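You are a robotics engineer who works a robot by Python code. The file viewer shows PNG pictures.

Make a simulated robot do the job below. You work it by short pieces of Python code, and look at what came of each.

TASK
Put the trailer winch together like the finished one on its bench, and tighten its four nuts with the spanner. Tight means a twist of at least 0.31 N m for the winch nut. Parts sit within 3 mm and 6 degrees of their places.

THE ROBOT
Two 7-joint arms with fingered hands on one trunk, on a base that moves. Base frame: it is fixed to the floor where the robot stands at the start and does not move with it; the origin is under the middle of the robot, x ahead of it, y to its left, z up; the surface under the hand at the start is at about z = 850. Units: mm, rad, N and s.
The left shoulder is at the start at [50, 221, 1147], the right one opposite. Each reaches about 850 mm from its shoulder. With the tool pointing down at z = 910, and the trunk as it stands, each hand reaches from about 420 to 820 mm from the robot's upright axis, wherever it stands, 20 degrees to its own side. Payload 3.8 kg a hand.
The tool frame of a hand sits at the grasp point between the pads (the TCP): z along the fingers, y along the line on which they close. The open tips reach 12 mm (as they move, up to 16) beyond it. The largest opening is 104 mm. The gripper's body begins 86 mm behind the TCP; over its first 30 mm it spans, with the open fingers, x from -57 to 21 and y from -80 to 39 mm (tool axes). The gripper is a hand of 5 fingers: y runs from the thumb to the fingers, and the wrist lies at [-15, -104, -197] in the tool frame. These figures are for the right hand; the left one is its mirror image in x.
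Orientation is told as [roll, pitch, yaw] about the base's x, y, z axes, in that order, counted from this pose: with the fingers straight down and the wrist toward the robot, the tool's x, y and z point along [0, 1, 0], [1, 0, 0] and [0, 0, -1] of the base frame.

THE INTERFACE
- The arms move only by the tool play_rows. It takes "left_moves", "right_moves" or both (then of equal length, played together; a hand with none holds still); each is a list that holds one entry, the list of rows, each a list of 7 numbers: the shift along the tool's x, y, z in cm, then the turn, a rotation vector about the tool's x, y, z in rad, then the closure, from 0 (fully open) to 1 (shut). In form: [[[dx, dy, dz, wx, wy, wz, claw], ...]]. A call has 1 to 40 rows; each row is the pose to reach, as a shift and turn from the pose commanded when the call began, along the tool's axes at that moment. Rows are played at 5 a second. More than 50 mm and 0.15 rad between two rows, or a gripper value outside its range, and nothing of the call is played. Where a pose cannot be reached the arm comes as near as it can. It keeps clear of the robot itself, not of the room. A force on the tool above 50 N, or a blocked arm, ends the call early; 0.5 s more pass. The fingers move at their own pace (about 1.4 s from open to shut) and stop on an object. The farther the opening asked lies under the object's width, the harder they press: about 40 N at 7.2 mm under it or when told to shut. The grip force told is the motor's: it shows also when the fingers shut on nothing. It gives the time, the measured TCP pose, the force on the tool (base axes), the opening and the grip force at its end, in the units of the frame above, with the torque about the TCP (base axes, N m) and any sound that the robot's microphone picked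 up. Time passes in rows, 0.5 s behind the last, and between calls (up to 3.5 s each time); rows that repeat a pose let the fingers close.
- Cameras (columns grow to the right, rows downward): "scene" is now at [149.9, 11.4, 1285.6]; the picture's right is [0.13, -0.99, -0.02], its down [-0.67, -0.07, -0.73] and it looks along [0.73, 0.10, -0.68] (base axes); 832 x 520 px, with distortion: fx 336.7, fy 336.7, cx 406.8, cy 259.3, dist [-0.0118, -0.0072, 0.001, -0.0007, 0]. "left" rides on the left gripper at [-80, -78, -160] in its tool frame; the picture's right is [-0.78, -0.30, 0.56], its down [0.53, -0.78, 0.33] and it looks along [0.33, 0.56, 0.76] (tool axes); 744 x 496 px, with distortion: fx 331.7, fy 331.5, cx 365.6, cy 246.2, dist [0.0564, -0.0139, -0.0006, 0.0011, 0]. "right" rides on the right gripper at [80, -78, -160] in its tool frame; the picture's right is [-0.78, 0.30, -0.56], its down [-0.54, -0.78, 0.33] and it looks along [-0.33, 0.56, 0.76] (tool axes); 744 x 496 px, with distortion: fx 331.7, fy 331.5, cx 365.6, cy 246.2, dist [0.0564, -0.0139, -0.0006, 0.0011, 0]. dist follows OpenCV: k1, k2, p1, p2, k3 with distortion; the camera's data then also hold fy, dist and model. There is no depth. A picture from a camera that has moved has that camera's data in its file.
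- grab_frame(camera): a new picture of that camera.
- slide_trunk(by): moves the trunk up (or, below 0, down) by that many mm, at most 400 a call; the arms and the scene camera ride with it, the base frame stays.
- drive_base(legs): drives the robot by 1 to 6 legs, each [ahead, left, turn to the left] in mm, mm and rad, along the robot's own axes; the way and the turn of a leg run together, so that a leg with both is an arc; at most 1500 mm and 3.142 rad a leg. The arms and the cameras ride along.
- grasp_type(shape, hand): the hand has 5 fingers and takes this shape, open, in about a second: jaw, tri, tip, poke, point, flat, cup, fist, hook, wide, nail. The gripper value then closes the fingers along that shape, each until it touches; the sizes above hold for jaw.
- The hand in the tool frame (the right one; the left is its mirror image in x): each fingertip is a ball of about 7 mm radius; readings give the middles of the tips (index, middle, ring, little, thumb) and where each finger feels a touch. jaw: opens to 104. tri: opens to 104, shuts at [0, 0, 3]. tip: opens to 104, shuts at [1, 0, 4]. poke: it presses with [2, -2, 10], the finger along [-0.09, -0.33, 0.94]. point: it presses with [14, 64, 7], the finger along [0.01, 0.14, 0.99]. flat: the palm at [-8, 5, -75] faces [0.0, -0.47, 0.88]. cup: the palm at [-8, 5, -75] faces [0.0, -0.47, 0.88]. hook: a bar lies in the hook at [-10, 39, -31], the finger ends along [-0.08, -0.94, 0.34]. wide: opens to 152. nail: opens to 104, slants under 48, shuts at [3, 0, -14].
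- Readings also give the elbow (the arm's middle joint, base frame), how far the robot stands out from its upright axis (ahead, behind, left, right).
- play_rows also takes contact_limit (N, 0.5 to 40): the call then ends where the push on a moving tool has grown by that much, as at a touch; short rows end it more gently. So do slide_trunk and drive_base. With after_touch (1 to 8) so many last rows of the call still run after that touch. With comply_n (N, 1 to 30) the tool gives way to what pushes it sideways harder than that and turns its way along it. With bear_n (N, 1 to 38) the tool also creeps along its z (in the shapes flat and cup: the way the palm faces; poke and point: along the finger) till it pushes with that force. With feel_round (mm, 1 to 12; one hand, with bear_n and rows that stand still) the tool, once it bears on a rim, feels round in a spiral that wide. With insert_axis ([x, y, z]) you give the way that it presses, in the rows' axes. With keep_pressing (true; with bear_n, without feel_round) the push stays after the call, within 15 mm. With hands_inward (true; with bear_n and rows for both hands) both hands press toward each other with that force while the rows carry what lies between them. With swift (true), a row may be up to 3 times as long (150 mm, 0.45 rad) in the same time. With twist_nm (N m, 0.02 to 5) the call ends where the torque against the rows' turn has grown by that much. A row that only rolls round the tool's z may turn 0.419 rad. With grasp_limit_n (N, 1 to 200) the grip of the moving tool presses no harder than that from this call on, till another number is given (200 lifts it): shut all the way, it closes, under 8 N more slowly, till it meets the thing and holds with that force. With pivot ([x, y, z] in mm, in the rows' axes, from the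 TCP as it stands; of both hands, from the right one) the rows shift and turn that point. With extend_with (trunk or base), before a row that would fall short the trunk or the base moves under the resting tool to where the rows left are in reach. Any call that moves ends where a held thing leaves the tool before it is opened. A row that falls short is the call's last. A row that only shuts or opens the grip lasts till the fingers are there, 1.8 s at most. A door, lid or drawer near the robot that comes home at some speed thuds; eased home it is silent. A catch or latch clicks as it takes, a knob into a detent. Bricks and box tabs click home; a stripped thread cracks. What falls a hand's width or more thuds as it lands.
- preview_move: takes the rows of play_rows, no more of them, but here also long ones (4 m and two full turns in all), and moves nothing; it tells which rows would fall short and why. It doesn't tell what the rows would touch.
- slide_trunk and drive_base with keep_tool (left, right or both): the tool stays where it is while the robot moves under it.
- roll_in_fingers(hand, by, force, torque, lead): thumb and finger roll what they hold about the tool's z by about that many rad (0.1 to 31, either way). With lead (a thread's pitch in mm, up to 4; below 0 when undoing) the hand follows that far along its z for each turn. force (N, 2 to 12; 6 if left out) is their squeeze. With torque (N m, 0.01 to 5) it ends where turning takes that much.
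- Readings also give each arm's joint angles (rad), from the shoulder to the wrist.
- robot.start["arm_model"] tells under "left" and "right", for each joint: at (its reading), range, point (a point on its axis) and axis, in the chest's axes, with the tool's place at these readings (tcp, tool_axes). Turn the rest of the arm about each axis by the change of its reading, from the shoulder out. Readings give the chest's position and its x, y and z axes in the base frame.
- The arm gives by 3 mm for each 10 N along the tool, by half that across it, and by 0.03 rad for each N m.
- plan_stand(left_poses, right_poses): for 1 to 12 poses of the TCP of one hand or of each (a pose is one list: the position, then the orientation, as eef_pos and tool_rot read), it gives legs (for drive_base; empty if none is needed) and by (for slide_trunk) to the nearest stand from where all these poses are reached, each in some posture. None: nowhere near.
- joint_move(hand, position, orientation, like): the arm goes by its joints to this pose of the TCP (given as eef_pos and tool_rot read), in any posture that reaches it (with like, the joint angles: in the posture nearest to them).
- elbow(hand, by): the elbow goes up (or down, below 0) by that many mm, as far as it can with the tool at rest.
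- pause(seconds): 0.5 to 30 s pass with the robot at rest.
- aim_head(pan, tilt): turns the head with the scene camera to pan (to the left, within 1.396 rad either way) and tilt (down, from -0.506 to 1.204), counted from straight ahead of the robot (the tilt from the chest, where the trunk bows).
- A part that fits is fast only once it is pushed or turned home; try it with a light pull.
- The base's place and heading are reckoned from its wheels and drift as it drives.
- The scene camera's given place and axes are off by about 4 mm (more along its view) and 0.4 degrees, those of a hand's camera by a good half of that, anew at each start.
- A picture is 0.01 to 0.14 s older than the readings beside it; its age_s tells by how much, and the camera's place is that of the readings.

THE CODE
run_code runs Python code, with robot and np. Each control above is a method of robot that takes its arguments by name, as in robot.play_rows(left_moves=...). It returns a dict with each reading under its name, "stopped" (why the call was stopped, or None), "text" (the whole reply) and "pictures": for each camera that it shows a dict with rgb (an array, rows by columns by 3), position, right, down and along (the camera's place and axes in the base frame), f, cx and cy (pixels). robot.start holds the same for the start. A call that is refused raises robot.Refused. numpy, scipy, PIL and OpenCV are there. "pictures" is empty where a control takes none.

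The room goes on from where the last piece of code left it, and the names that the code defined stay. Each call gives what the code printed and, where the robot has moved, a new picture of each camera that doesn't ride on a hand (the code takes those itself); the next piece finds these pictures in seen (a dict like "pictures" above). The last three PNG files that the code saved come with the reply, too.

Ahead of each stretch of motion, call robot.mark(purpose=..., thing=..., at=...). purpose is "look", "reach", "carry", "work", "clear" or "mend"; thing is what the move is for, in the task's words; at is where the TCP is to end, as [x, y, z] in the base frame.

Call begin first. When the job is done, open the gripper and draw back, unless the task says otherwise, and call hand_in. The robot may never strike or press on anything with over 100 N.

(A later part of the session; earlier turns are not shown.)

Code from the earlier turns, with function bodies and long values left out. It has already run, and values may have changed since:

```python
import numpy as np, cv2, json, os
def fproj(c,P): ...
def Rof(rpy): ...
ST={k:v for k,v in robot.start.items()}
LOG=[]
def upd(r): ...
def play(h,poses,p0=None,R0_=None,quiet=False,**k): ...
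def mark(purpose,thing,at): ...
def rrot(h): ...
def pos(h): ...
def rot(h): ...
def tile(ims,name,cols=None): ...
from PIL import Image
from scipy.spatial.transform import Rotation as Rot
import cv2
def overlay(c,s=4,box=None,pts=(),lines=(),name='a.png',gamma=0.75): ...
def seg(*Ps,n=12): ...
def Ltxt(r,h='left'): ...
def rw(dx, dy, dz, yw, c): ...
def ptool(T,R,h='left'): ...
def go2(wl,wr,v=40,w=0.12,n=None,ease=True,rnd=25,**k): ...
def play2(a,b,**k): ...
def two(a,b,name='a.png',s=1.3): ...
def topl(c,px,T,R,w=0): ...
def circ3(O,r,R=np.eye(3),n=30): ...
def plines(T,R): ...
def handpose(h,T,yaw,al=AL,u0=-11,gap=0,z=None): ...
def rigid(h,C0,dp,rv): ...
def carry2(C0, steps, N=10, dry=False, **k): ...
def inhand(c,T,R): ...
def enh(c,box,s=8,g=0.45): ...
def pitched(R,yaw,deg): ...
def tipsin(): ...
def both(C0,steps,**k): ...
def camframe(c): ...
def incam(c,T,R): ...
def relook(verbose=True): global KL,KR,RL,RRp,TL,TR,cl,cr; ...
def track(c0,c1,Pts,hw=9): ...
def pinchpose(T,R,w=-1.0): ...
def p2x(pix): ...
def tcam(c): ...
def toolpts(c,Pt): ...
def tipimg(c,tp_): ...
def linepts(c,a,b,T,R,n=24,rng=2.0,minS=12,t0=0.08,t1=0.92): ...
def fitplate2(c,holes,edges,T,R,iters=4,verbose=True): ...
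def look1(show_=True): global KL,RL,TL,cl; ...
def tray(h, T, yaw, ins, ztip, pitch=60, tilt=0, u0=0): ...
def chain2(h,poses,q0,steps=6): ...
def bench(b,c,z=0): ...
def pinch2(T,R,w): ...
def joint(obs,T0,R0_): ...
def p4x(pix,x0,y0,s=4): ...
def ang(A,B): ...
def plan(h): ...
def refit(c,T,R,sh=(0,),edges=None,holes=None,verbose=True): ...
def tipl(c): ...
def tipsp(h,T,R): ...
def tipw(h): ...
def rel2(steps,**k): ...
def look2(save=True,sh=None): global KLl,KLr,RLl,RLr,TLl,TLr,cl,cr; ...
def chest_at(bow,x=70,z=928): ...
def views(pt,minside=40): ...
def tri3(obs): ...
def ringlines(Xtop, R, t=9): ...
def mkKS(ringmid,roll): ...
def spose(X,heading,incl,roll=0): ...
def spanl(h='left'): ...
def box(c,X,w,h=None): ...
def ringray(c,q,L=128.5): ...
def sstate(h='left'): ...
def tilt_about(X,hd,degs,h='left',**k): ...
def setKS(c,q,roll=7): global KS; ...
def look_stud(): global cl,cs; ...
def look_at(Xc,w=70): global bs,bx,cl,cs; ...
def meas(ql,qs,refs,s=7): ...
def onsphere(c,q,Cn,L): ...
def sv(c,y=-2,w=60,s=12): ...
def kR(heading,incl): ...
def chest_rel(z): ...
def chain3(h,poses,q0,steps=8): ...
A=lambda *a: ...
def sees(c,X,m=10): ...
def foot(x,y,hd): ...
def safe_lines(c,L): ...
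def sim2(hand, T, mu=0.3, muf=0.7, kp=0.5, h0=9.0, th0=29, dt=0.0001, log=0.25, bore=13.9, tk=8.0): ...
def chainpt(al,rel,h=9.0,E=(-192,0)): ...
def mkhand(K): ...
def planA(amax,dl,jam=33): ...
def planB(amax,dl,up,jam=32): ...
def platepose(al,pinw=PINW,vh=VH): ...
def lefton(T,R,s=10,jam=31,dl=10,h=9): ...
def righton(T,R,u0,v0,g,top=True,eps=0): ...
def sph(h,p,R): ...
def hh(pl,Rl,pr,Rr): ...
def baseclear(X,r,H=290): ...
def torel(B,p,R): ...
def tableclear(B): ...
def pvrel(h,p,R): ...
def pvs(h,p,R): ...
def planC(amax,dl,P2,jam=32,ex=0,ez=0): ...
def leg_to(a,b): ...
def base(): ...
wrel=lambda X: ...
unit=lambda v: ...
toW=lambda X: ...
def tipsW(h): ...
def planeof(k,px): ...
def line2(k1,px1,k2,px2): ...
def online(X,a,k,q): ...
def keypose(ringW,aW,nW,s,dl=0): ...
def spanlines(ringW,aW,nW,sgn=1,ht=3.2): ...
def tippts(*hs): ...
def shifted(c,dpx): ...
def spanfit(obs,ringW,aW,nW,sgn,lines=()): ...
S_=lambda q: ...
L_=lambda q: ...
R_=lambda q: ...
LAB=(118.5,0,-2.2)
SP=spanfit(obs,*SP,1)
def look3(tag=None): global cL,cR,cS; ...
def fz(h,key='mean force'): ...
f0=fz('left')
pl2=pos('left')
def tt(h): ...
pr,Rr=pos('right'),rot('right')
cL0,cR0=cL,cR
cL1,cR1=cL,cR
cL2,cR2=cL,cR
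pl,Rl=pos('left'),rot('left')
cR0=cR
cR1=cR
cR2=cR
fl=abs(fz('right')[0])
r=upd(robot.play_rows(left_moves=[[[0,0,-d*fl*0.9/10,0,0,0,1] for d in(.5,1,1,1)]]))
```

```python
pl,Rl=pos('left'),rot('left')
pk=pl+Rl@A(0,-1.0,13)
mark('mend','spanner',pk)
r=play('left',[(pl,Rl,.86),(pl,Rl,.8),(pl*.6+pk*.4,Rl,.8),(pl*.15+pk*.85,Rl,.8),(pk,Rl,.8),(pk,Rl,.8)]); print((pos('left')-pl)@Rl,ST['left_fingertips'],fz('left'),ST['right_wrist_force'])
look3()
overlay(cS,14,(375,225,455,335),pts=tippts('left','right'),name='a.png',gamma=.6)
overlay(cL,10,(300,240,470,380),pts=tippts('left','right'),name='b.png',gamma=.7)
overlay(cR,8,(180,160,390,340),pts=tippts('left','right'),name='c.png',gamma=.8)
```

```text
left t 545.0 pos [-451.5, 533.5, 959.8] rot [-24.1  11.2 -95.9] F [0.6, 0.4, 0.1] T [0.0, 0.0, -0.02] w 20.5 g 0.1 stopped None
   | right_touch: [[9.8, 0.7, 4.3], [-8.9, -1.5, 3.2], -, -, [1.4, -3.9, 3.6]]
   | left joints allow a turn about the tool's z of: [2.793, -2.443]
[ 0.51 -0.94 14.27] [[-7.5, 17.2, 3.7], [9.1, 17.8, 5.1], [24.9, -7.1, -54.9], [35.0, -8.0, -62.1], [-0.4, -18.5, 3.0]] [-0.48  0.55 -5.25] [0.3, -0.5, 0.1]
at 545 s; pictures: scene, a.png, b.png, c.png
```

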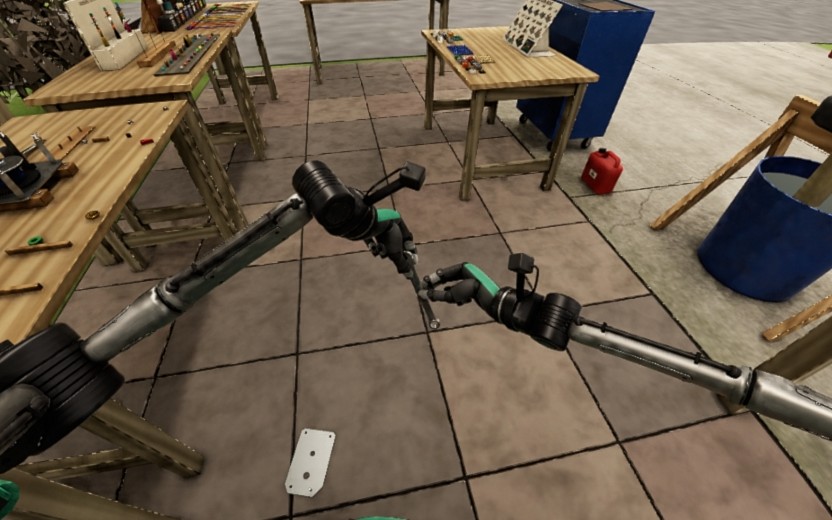

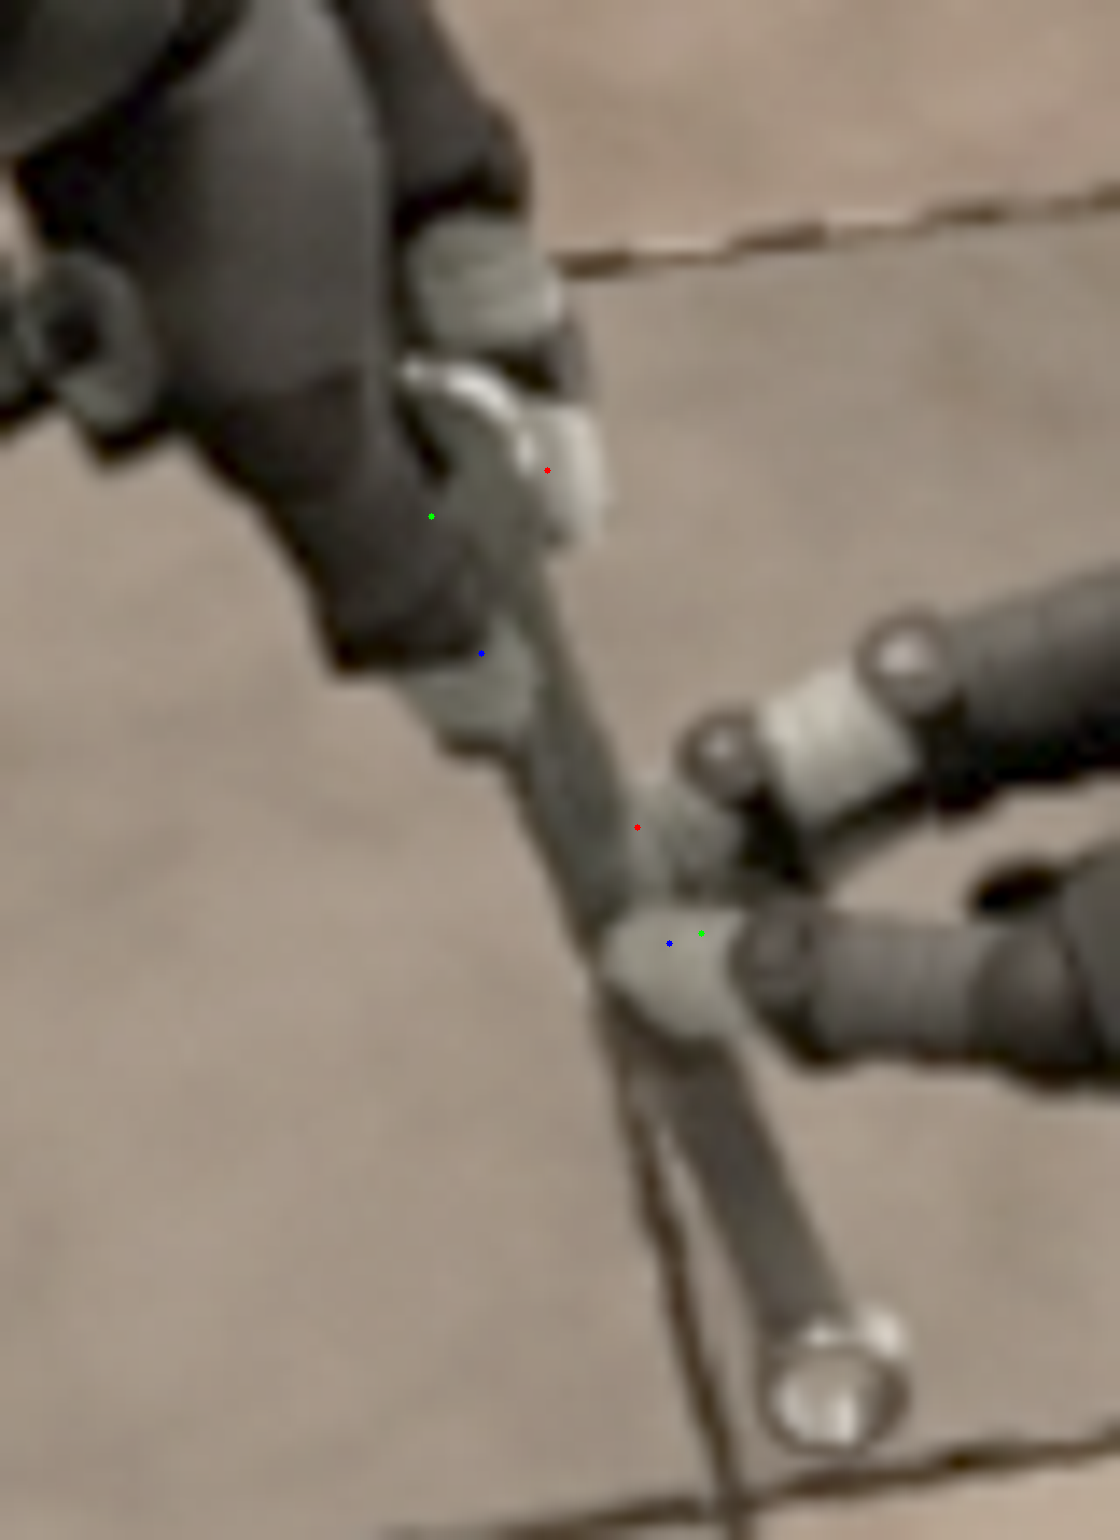

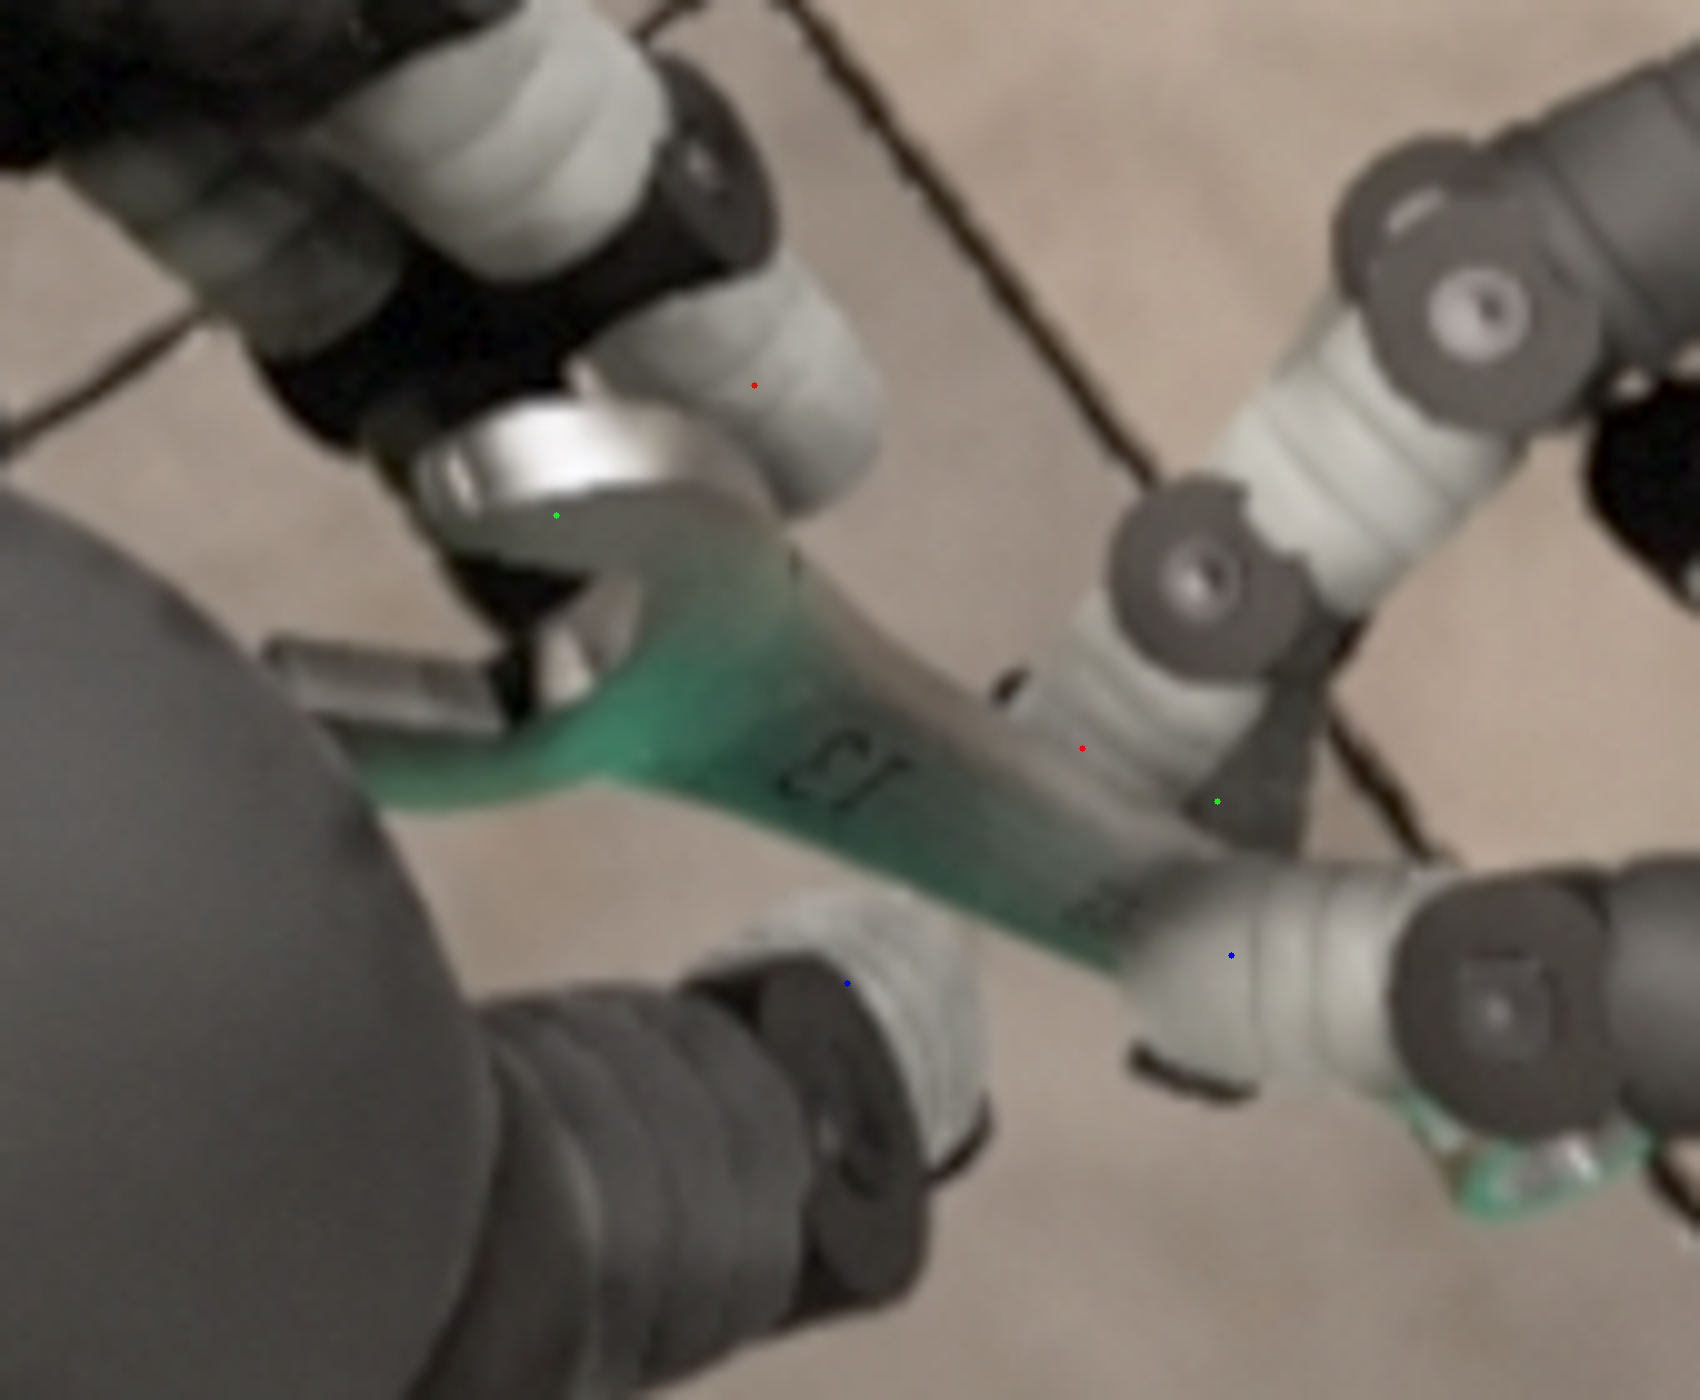

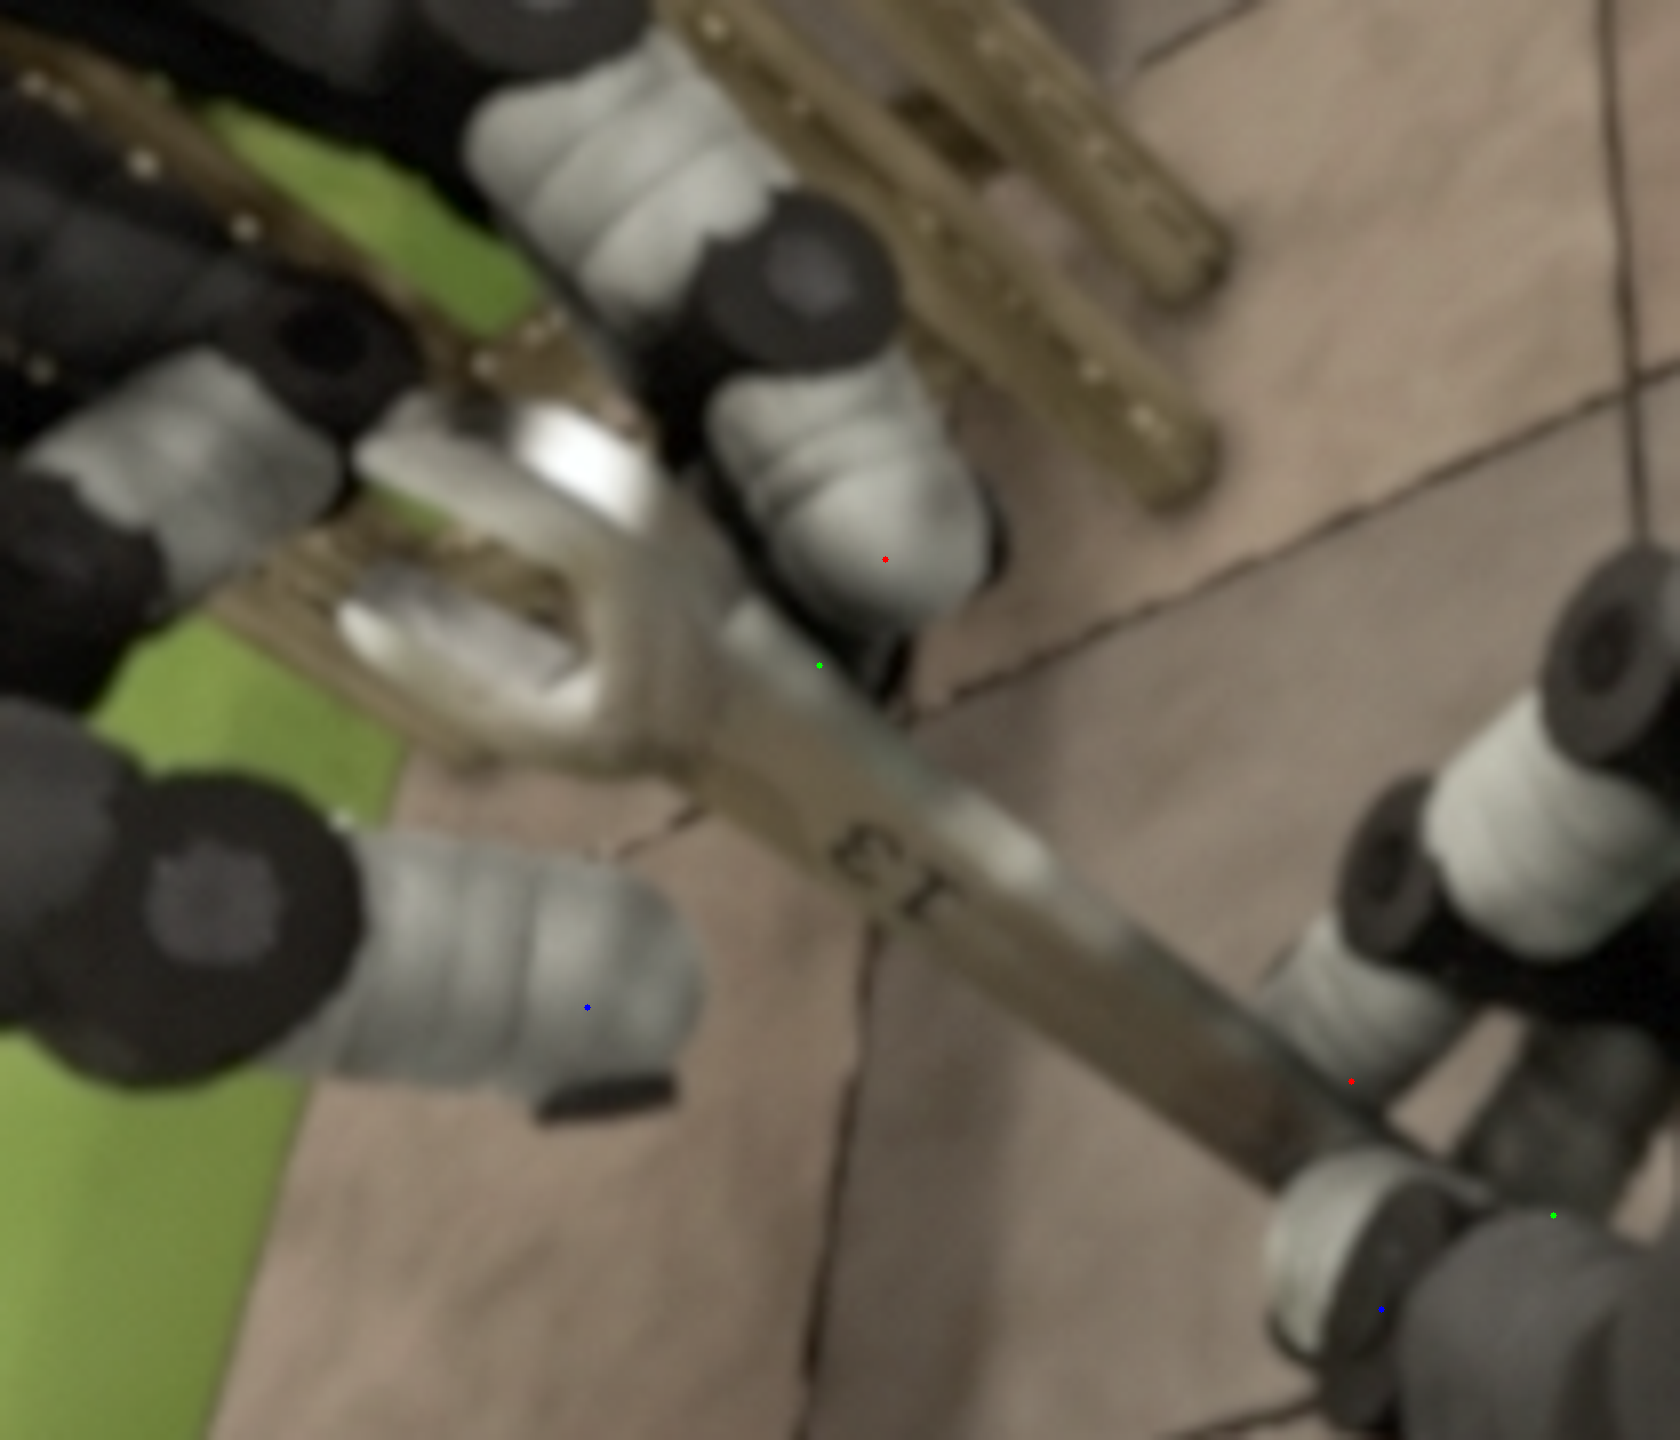

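```python
for g in LOG[-22:]:
    if 'left_wrist_force' not in g: continue
    Rl_,Rr_=Rof(g['left_tool_rot']),Rof(g['right_tool_rot'])
    f=lambda k,R_:(np.array(g[k])@R_).round(1) if k in g else None
    print(g['time'],'L',f('left_wrist_force',Rl_),f('left_mean force',Rl_),(np.array(g['left_wrist_torque'])@Rl_).round(2),'R(in L axes)',f('right_wrist_force',Rl_),f('right_mean force',Rl_),'g',g['left_gripper_force'],g['right_gripper_force'],g['left_gripper_width'])
```

```text
519.8 L [-0.  -0.7 -1.6] None [-0.01 -0.   -0.01] R(in L axes) [0.1 0.2 0.4] None g 0.3 12.0 24.2
522.3 L [-0.4  0.  -0.5] [-0.2  0.   0.2] [-0.01  0.02 -0.02] R(in L axes) [ 0.7 -0.6 -0.5] [ 0.1  0.  -0.1] g 12.0 11.5 2.2
522.9 L [-0.3 -0.  -1. ] [-0.1  0.1  0. ] [-0.01  0.01  0.  ] R(in L axes) [ 0.2 -0.   0.4] [ 0.1 -0.2 -0.1] g 17.5 17.8 1.3
524.3 L [0.4 0.8 4.8] None [-0.04 -0.   -0.01] R(in L axes) [ 0.  -1.1 -4.6] None g 17.8 18.8 0.9
525.3 L [-0.1  0.5  4.8] [0.  0.8 5.3] [-0.02  0.04  0.04] R(in L axes) [ 0.7 -1.2 -4.3] [ 0.2 -0.6 -4.6] g 17.8 18.1 0.9
526.3 L [0.7 0.4 3.8] [-0.2 -0.2  4.3] [-0.05 -0.03  0.  ] R(in L axes) [ 1.   0.2 -3.6] [ 0.1 -0.1 -3.4] g 17.7 18.2 0.9
527.3 L [0.2 0.2 3.7] [ 0.2 -0.1  4.2] [-0.01  0.02 -0.01] R(in L axes) [-0.4  0.1 -2.4] [-0.   0.1 -3.3] g 18.5 17.3 0.0
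528.2 L [ 0.2 -0.7  2.4] None [-0.   -0.01 -0.01] R(in L axes) [-0.4  0.5 -0.5] None g 18.3 18.1 0.0
529.1 L [-0.3  0.1  2.2] [-0.   0.   2.4] [-0.02  0.01 -0.03] R(in L axes) [-0.1  0.6 -1.6] [ 0.4  0.4 -1.8] g 10.3 10.9 0.0
530.8 L [-0.7  1.9  0.7] [0.  0.4 2.6] [-0.01 -0.01  0.03] R(in L axes) [ 0.4  0.1 -0.8] [ 0.  -0.2 -2.6] g 7.2 9.6 0.0
531.8 L [ 0.4 -0.1 -0.6] [0.2 0.8 0.5] [-0.07 -0.01 -0.02] R(in L axes) [ 0.3 -0.6  0. ] [ 0.5 -0.5 -0.2] g 6.9 9.7 0.0
532.8 L [-0.5  0.7 -0.9] [-0.3  0.4 -0.2] [-0.07 -0.01 -0.  ] R(in L axes) [-0.5 -0.7 -0.3] [ 0.2 -0.5 -0. ] g 7.1 9.7 0.0
533.8 L [-0.4  1.3  0. ] [-0.2  0.5 -0.3] [-0.07 -0.01 -0.01] R(in L axes) [-0.1 -1.3  0.2] [ 0.2 -0.7  0.3] g 7.4 10.6 0.0
534.6 L [ 0.7  0.8 -0.3] [ 0.3  1.1 -0.8] [-0.07 -0.05  0.02] R(in L axes) [-1.1  1.1  0.3] [-0.1 -0.4  0. ] g 6.9 10.2 0.0
535.5 L [ 0.3  1.4 -4.2] [-0.2  0.9 -3.7] [-0.03 -0.03  0.01] R(in L axes) [-1.4 -1.7  0.8] [-1.  -1.3  0.3] g 9.9 9.8 0.0
536.4 L [-0.2  1.1 -6.3] [ 0.   0.8 -6.2] [-0.05  0.01  0.03] R(in L axes) [-2.  -1.1  2.5] [-2.1 -1.2  1.3] g 10.0 9.9 0.0
537.3 L [ 0.6  0.4 -7.3] [-0.1  0.6 -7.3] [ 0.03 -0.03 -0.02] R(in L axes) [-1.9 -0.7  2.8] [-1.8 -1.1  3.2] g 10.0 9.6 0.0
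538.2 L [-0.4  1.3 -6. ] [-0.2  0.3 -5.6] [ 0.02 -0.03 -0.  ] R(in L axes) [-1.7 -0.7  1.1] [-1.6 -1.5  1.9] g 9.9 9.9 0.0
539.7 L [-0.6  0.1 -5.8] [-0.2  0.5 -6.5] [ 0.02  0.   -0.02] R(in L axes) [-1.2 -2.   1.6] [-1.9 -1.3  1.7] g 9.8 10.1 0.0
541.2 L [-0.8  0.3 -5.6] [-0.2  0.6 -6.3] [-0.02 -0.03  0.01] R(in L axes) [-1.2 -1.2  0.5] [-1.9 -1.5  1.7] g 10.3 10.3 0.0
542.2 L [ 0.2  0.4 -4.8] [-0.5  0.6 -5.3] [-0.04 -0.03  0.  ] R(in L axes) [-1.3 -1.1  0.7] [-1.4 -1.8  0.8] g 10.6 9.9 0.0
545.0 L [ 0.5 -0.5 -0.2] None [0.01 0.   0.02] R(in L axes) [ 0.2  0.4 -0.3] None g 0.1 9.8 20.5
at 545 s; pictures: none, as the robot has not moved
```

```python
Ks,Kl,Kr=shifted(cS,(0,15/14)),shifted(cL,(1.2,1.8)),shifted(cR,(-2/8,-25/8))
S_=lambda q:p4x([q],375,225,14)[0]; L_=lambda q:p4x([q],300,240,10)[0]; R_=lambda q:p4x([q],180,160,8)[0]
LT,STP=(162,-4.3,-2.6),(158.5,9.2,-2.6)
obs=[(Ks,S_((405,388)),LT),(Kl,L_((450,548)),LT),(Kr,R_((358,465)),LT),(Kr,R_((340,615)),STP),(Kl,L_((595,690)),(143,0,-2.6)),
     (Kl,L_((600,778)),(136.5,8.5,-2.3)),(Kr,R_((680,782)),(136.5,8.5,-2.3)),(Kr,R_((725,650)),(136.5,-8.5,-2.3)),(Kl,L_((800,585)),(136.5,-8.5,-2.3)),(Kl,L_((840,772)),LAB),(Kr,R_((895,875)),LAB),(Ks,S_((828,1400)),(0,0,-4))]
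SP=spanfit(obs,SP[0]+SP[1]*12,SP[1],SP[2],1)
pl,Rl=pos('left'),rot('left')
print('in left tool: s=132',(SP[0]-SP[1]*132-pl)@Rl,'a',SP[1]@Rl,'n',SP[2]@Rl)
print('in right tool ring',(SP[0]-pos('right'))@rot('right'),SP[1]@rot('right'),SP[2]@rot('right'))
ims=[]
for cc,K_,bx,s in((cS,Ks,(375,225,465,335),8),(cL,Kl,(320,260,470,370),7),(cR,Kr,(200,180,400,340),5)):
    im=overlay(cc,s,bx,name=None,gamma=.75)
    for Pp,col in spanlines(*SP,ht=2.6): cv2.polylines(im,[np.round((fproj(K_,Pp)-bx[:2]+.5)*s-.5).astype(np.int32)],False,col,1,cv2.LINE_AA)
    ims.append(Image.fromarray(im))
tile(ims,'a.png')
```

```text
res [-1.   2.5  1.   0.   1.2 -1.5  0.6 -1.9  1.4  0.1 -1.5  1.8 -3.2 -1.   1.4 -0.7 -0.5  2.1  0.3  0.9  1.  -1.4  0.5 -0.4  0.2 -0.1  0.2]
in left tool: s=132 [2.69 2.78 4.2 ] a [ 0.02 -0.04  1.  ] n [0.19 0.98 0.04]
in right tool ring [-73.78  -6.5    6.03] [-1.   -0.07 -0.03] [-0.08  0.96  0.26]
at 545 s; pictures: a.png
```

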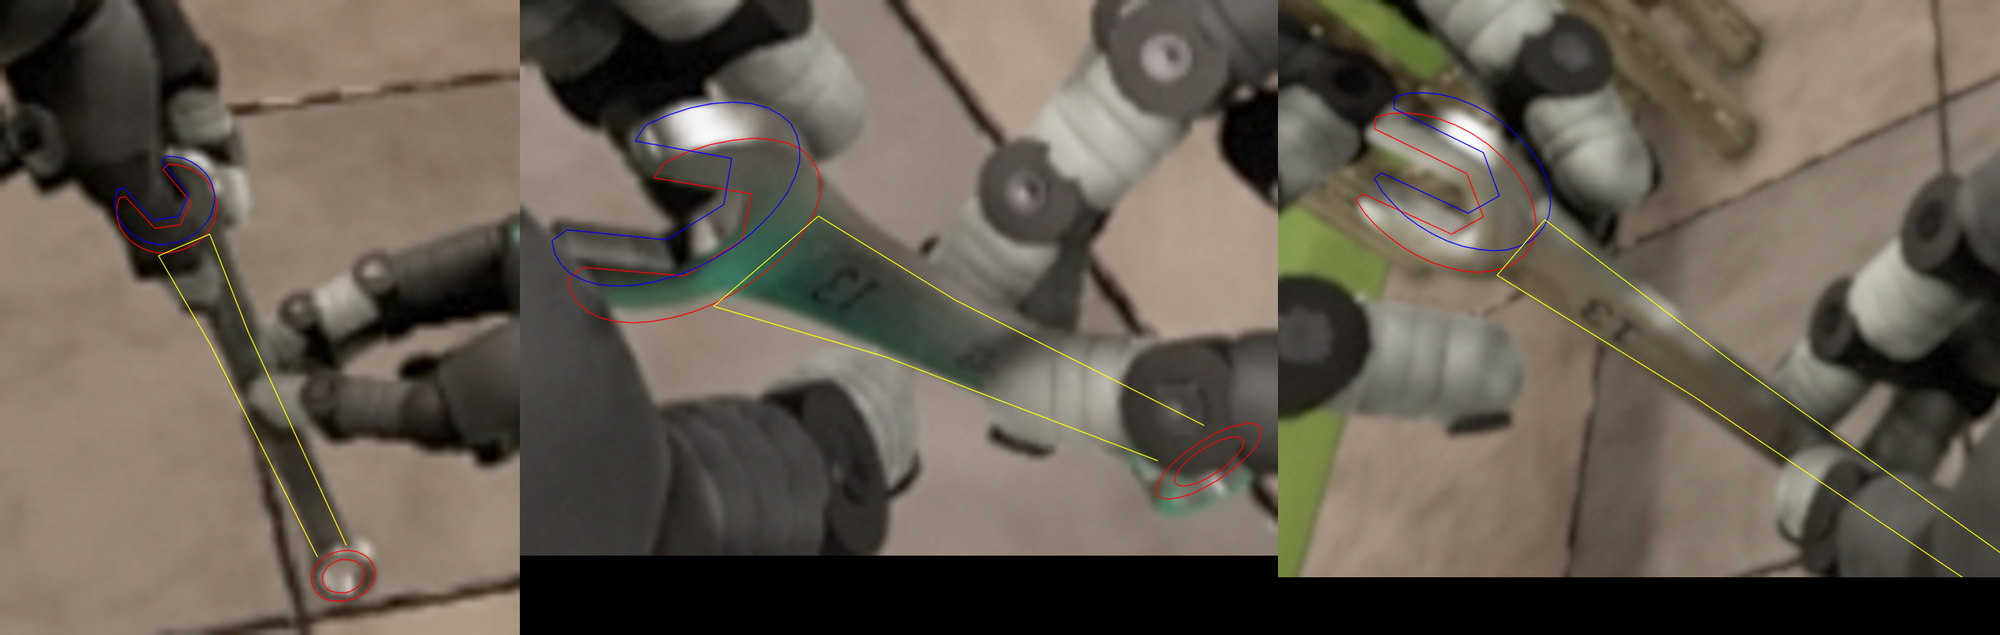

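```python
pk=pl+Rl@A(2.3,2.6,1.2); Rk=Rl@Rot.from_euler('z',-6,degrees=True).as_matrix()
print(SP[2]@Rk)
mark('mend','spanner',pk)
r=play('left',[(pk,Rk,.8),(pk,Rk,.82),(pk,Rk,.84),(pk,Rk,1),(pk,Rk,1)],grasp_limit_n=11); print((pos('left')-pl)@Rl,ST['left_fingertips'],ST['right_fingertips'])
look3()
overlay(cL,10,(300,240,470,380),pts=tippts('left','right'),name='b.png',gamma=.7)
overlay(cR,8,(180,160,390,340),pts=tippts('left','right'),name='c.png',gamma=.8)
```

```text
[0.09 1.   0.04]
left t 547.2 pos [-450.0, 530.9, 957.0] rot [-22.6  13.6 -90.2] F [-0.1, -0.5, -0.5] T [-0.02, -0.03, 0.02] w 0.0 g 11.1 stopped None
   | left_mean force: [-0.17, -0.15, -0.15]
   | left_touch: [[-8.2, -0.2, 2.2], [7.4, -1.0, 2.9], -, -, [0.3, -5.3, 2.2]]
   | right_mean force: [0.18, 0.14, -0.12]
   | right_touch: [[9.0, -0.7, 3.8], [-9.7, -0.3, 4.5], -, -, [-0.2, -4.2, 3.1]]
   | left joints allow a turn about the tool's z of: [2.793, -2.443]
[2.54 2.93 1.36] [[-7.6, 3.5, 4.0], [8.8, 4.2, 3.5], [24.4, -6.2, -58.0], [36.0, -8.4, -65.0], [0.6, -9.2, 3.2]] [[8.6, 4.5, 4.3], [-9.1, 3.9, 3.2], [-25.2, -4.0, -65.8], [-37.0, -4.8, -69.9], [-0.4, -9.9, 1.9]]
at 547 s; pictures: scene, b.png, c.png
```

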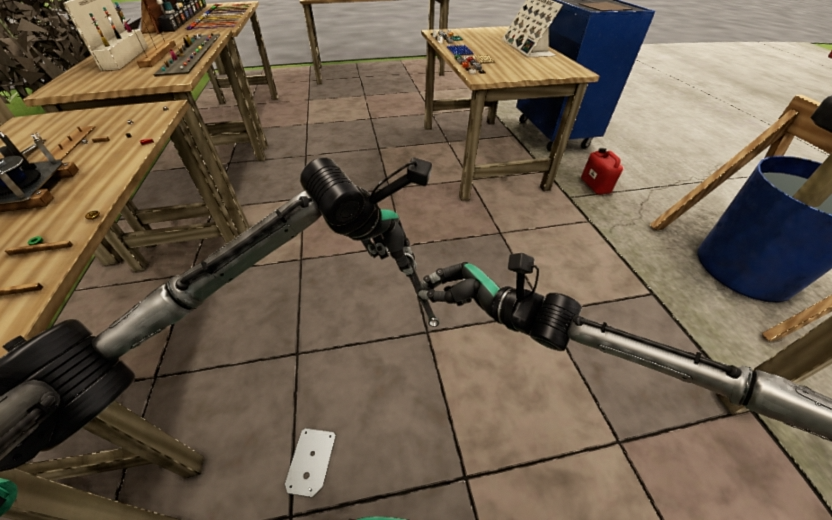

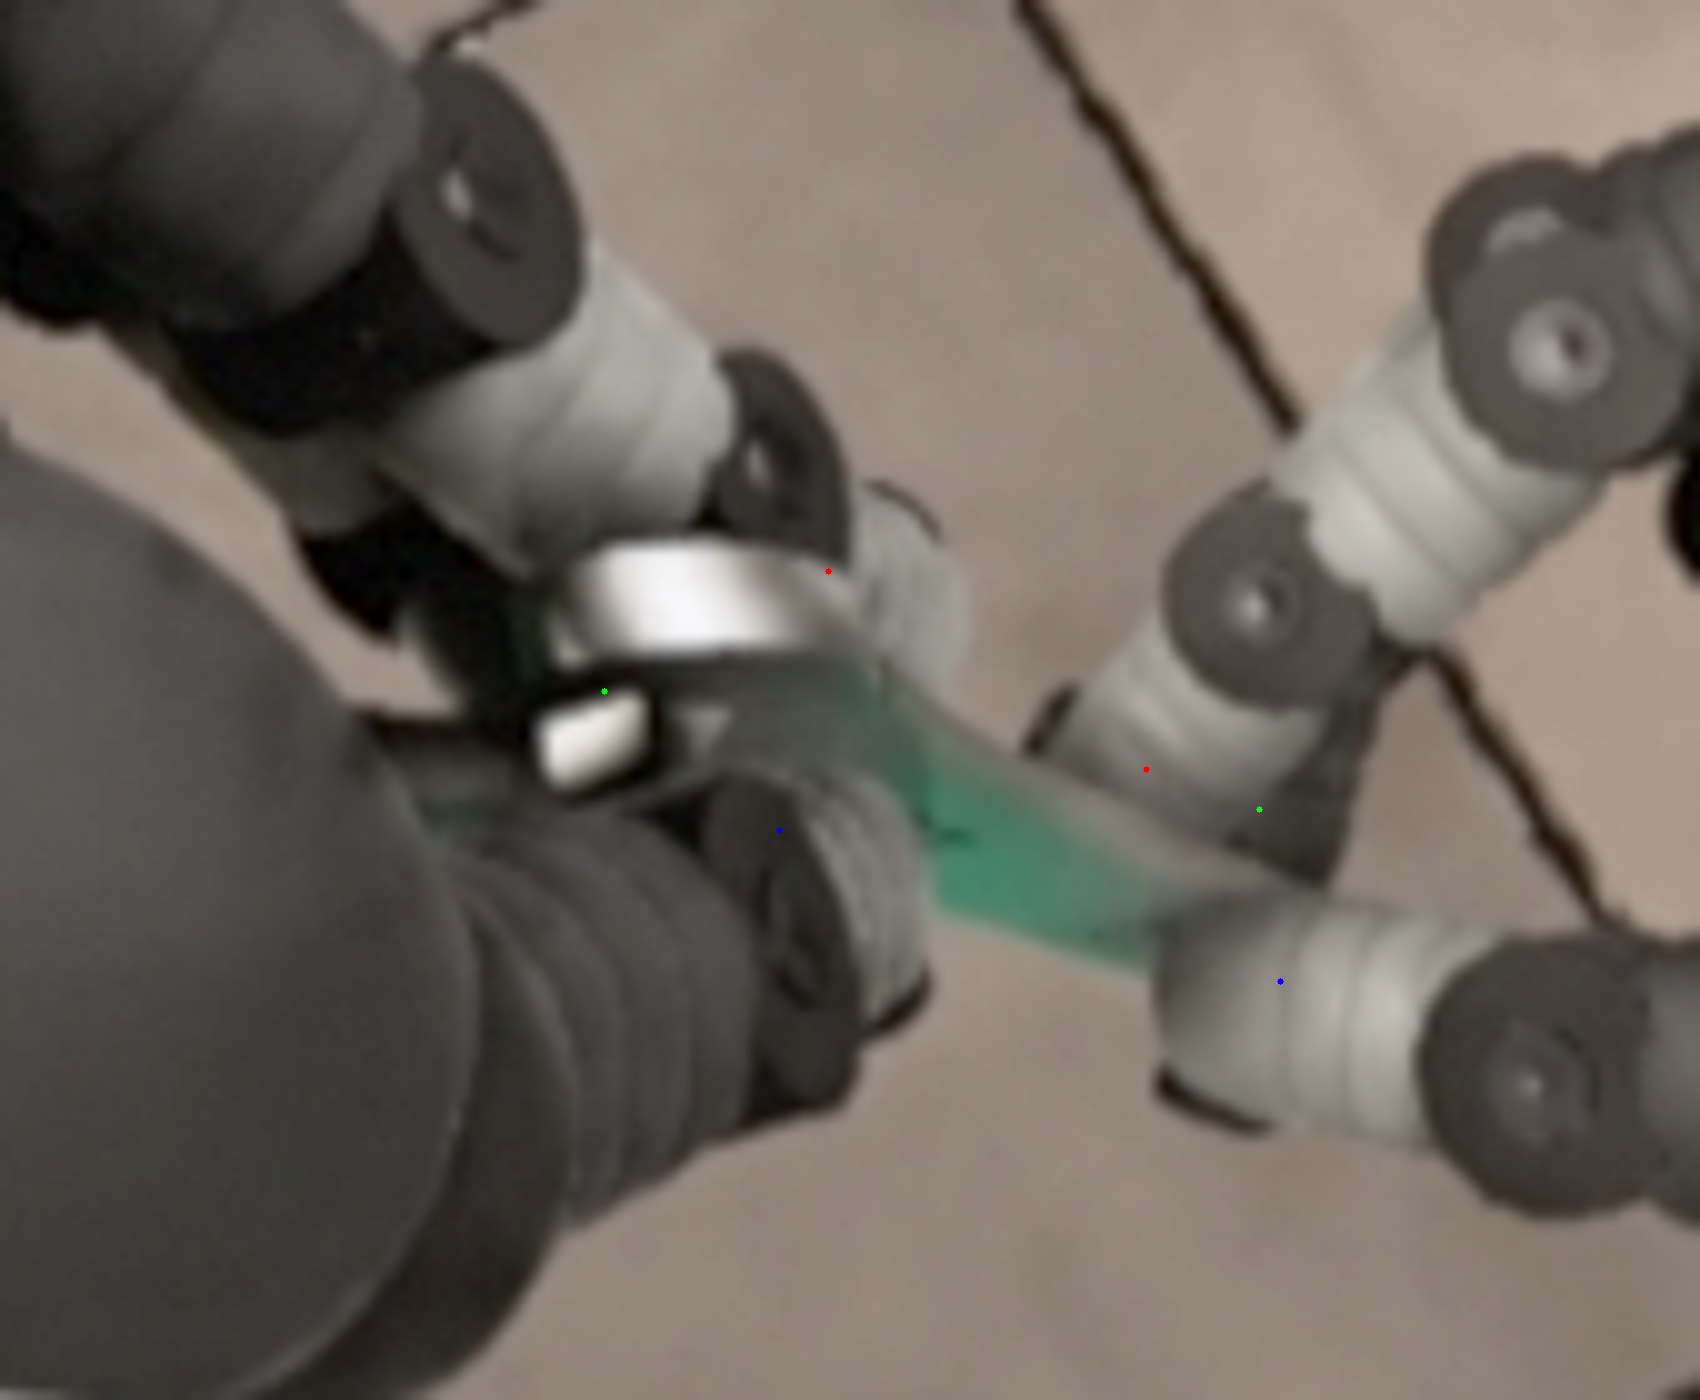

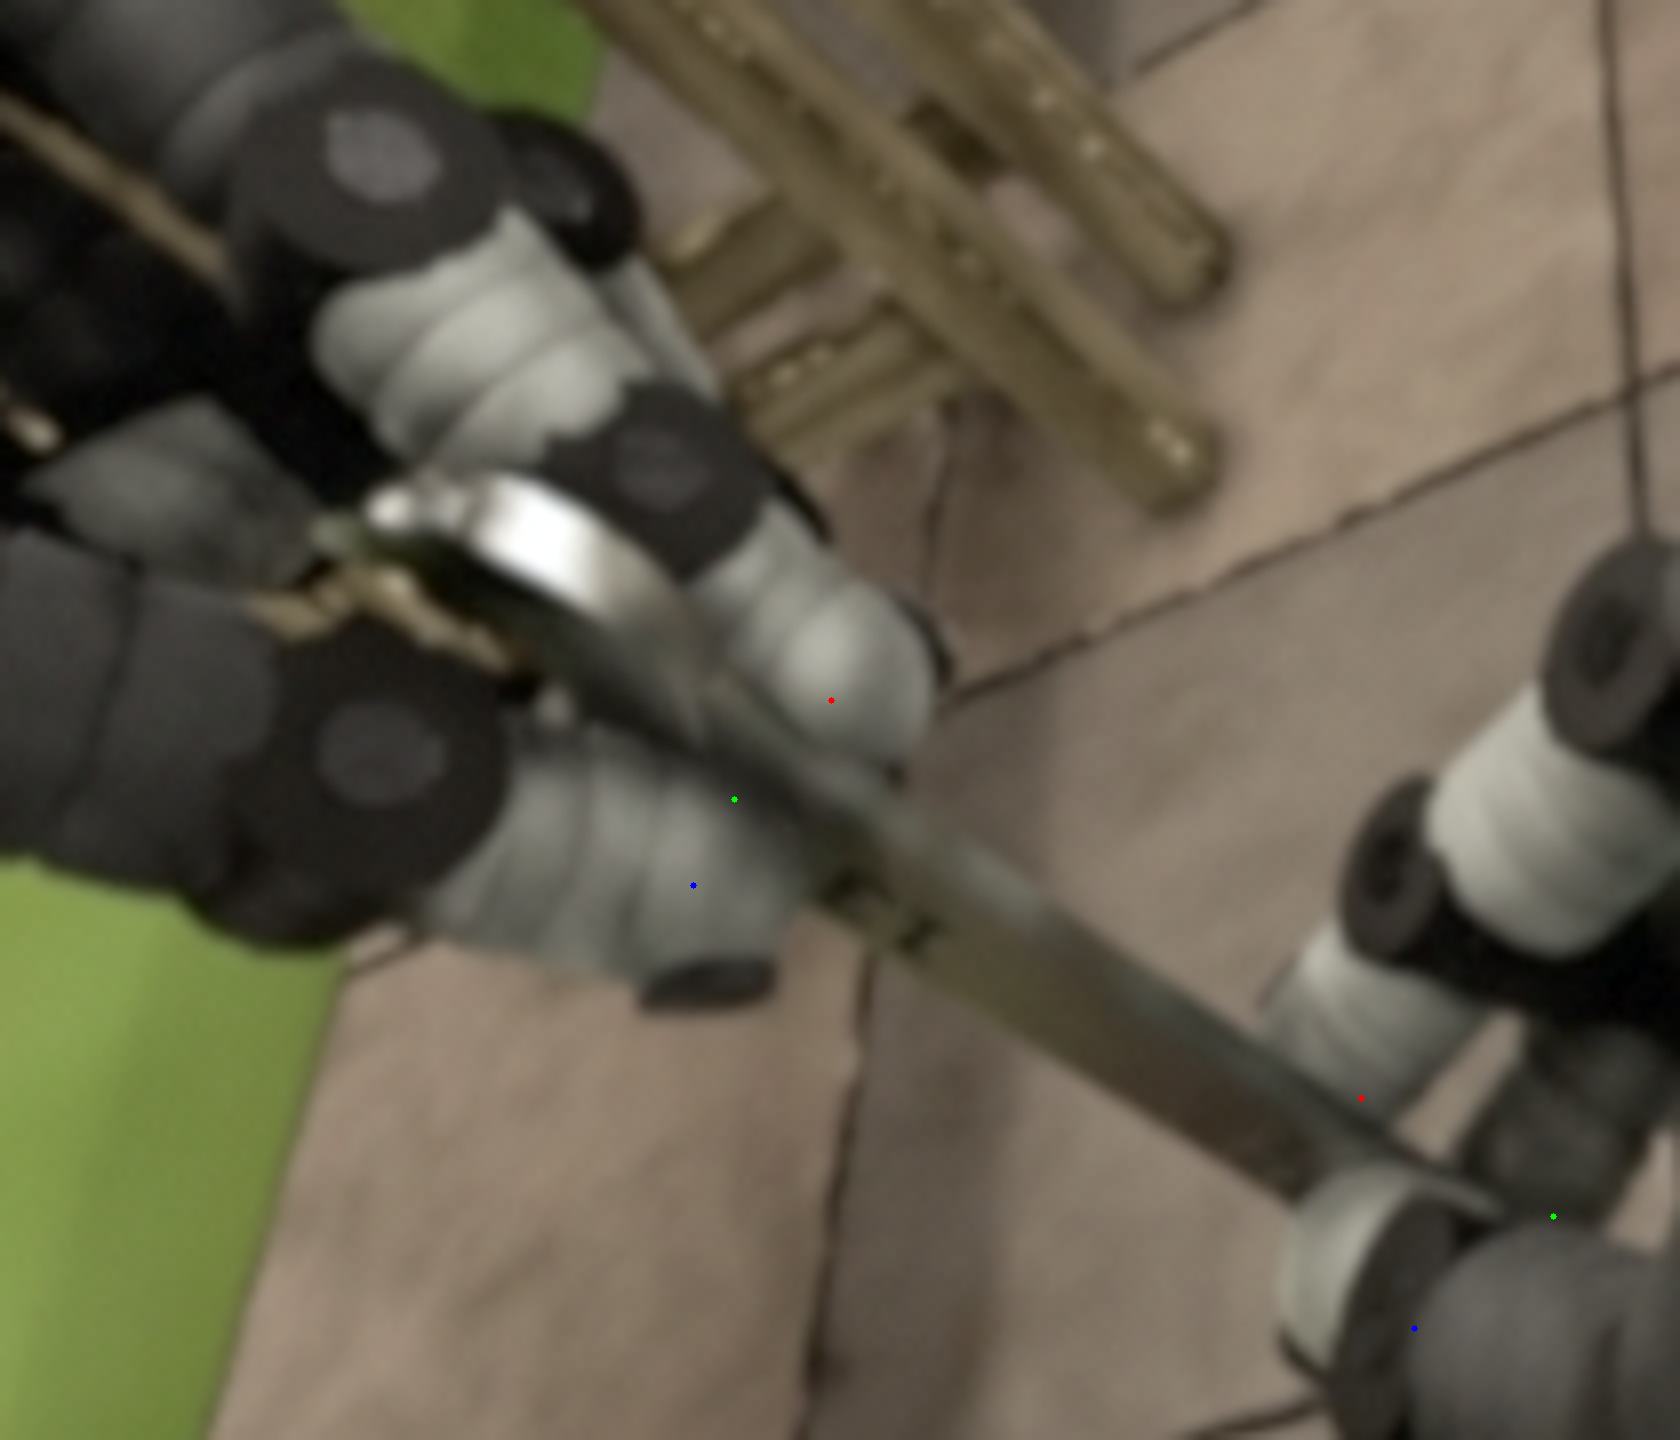

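```python
def FL(h,Rl): return (np.array(LOG[-1].get(h+'_mean force',LOG[-1][h+'_wrist_force']))@Rl).round(1)
mark('mend','spanner',pos('left')-rot('left')[:,2]*12)
pl,Rl=pos('left'),rot('left'); cL0,cR0=cL,cR; seq=[(cL,cR)]
for i in range(3):
    r=upd(robot.play_rows(left_moves=[[[0,0,-d/10,0,0,0,1] for d in(2.5,4.5,4.5,4.5)]])); print(r['time'],FL('left',Rl),FL('right',Rl),tt('left'),'|',tt('right'),((pos('left')-pl)@Rl).round(1),ST['left_gripper_force'])
    look3(); seq.append((cL,cR))
    if FL('left',Rl)[2]>8.5: break
tile([Image.fromarray(overlay(k[0],5,(330,260,450,350),name=None)) for k in seq]+[Image.fromarray(overlay(k[1],3,(200,180,400,340),name=None)) for k in seq],'a.png',cols=len(seq))
```

```text
548.1 [0.1 0.1 4.9] [ 0.3  0.8 -3.9] [-8.2, 0.8, 3.9] [7.0, 1.3, 2.8] [-1.3, -3.3, 1.2] | [8.7, 1.0, 4.3] [-9.3, -0.5, 2.9] [-0.1, -3.9, 3.2] [ 0.9 -0.2 -1.2] 11.0
549.0 [ 0.6 -0.2  6.9] [ 0.5 -0.5 -6.4] [-8.3, 0.8, 4.0] [6.6, 1.0, 3.0] [-0.9, -2.8, 0.8] | [9.3, 0.8, 4.1] [-8.7, -1.2, 3.1] [2.6, -3.9, 2.2] [-0.  -1.6 -4.2] 11.0
550.0 [-0.1  0.6  7.9] [ 0.5 -0.  -7.8] [-8.0, 1.4, 3.7] [7.0, 1.6, 3.1] [-1.0, -3.1, 1.4] | [9.2, 1.3, 4.7] [-7.9, -0.4, 2.8] [2.1, -3.7, 2.8] [ 0.7 -1.3 -9.1] 11.1
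at 550 s; pictures: scene, a.png
```

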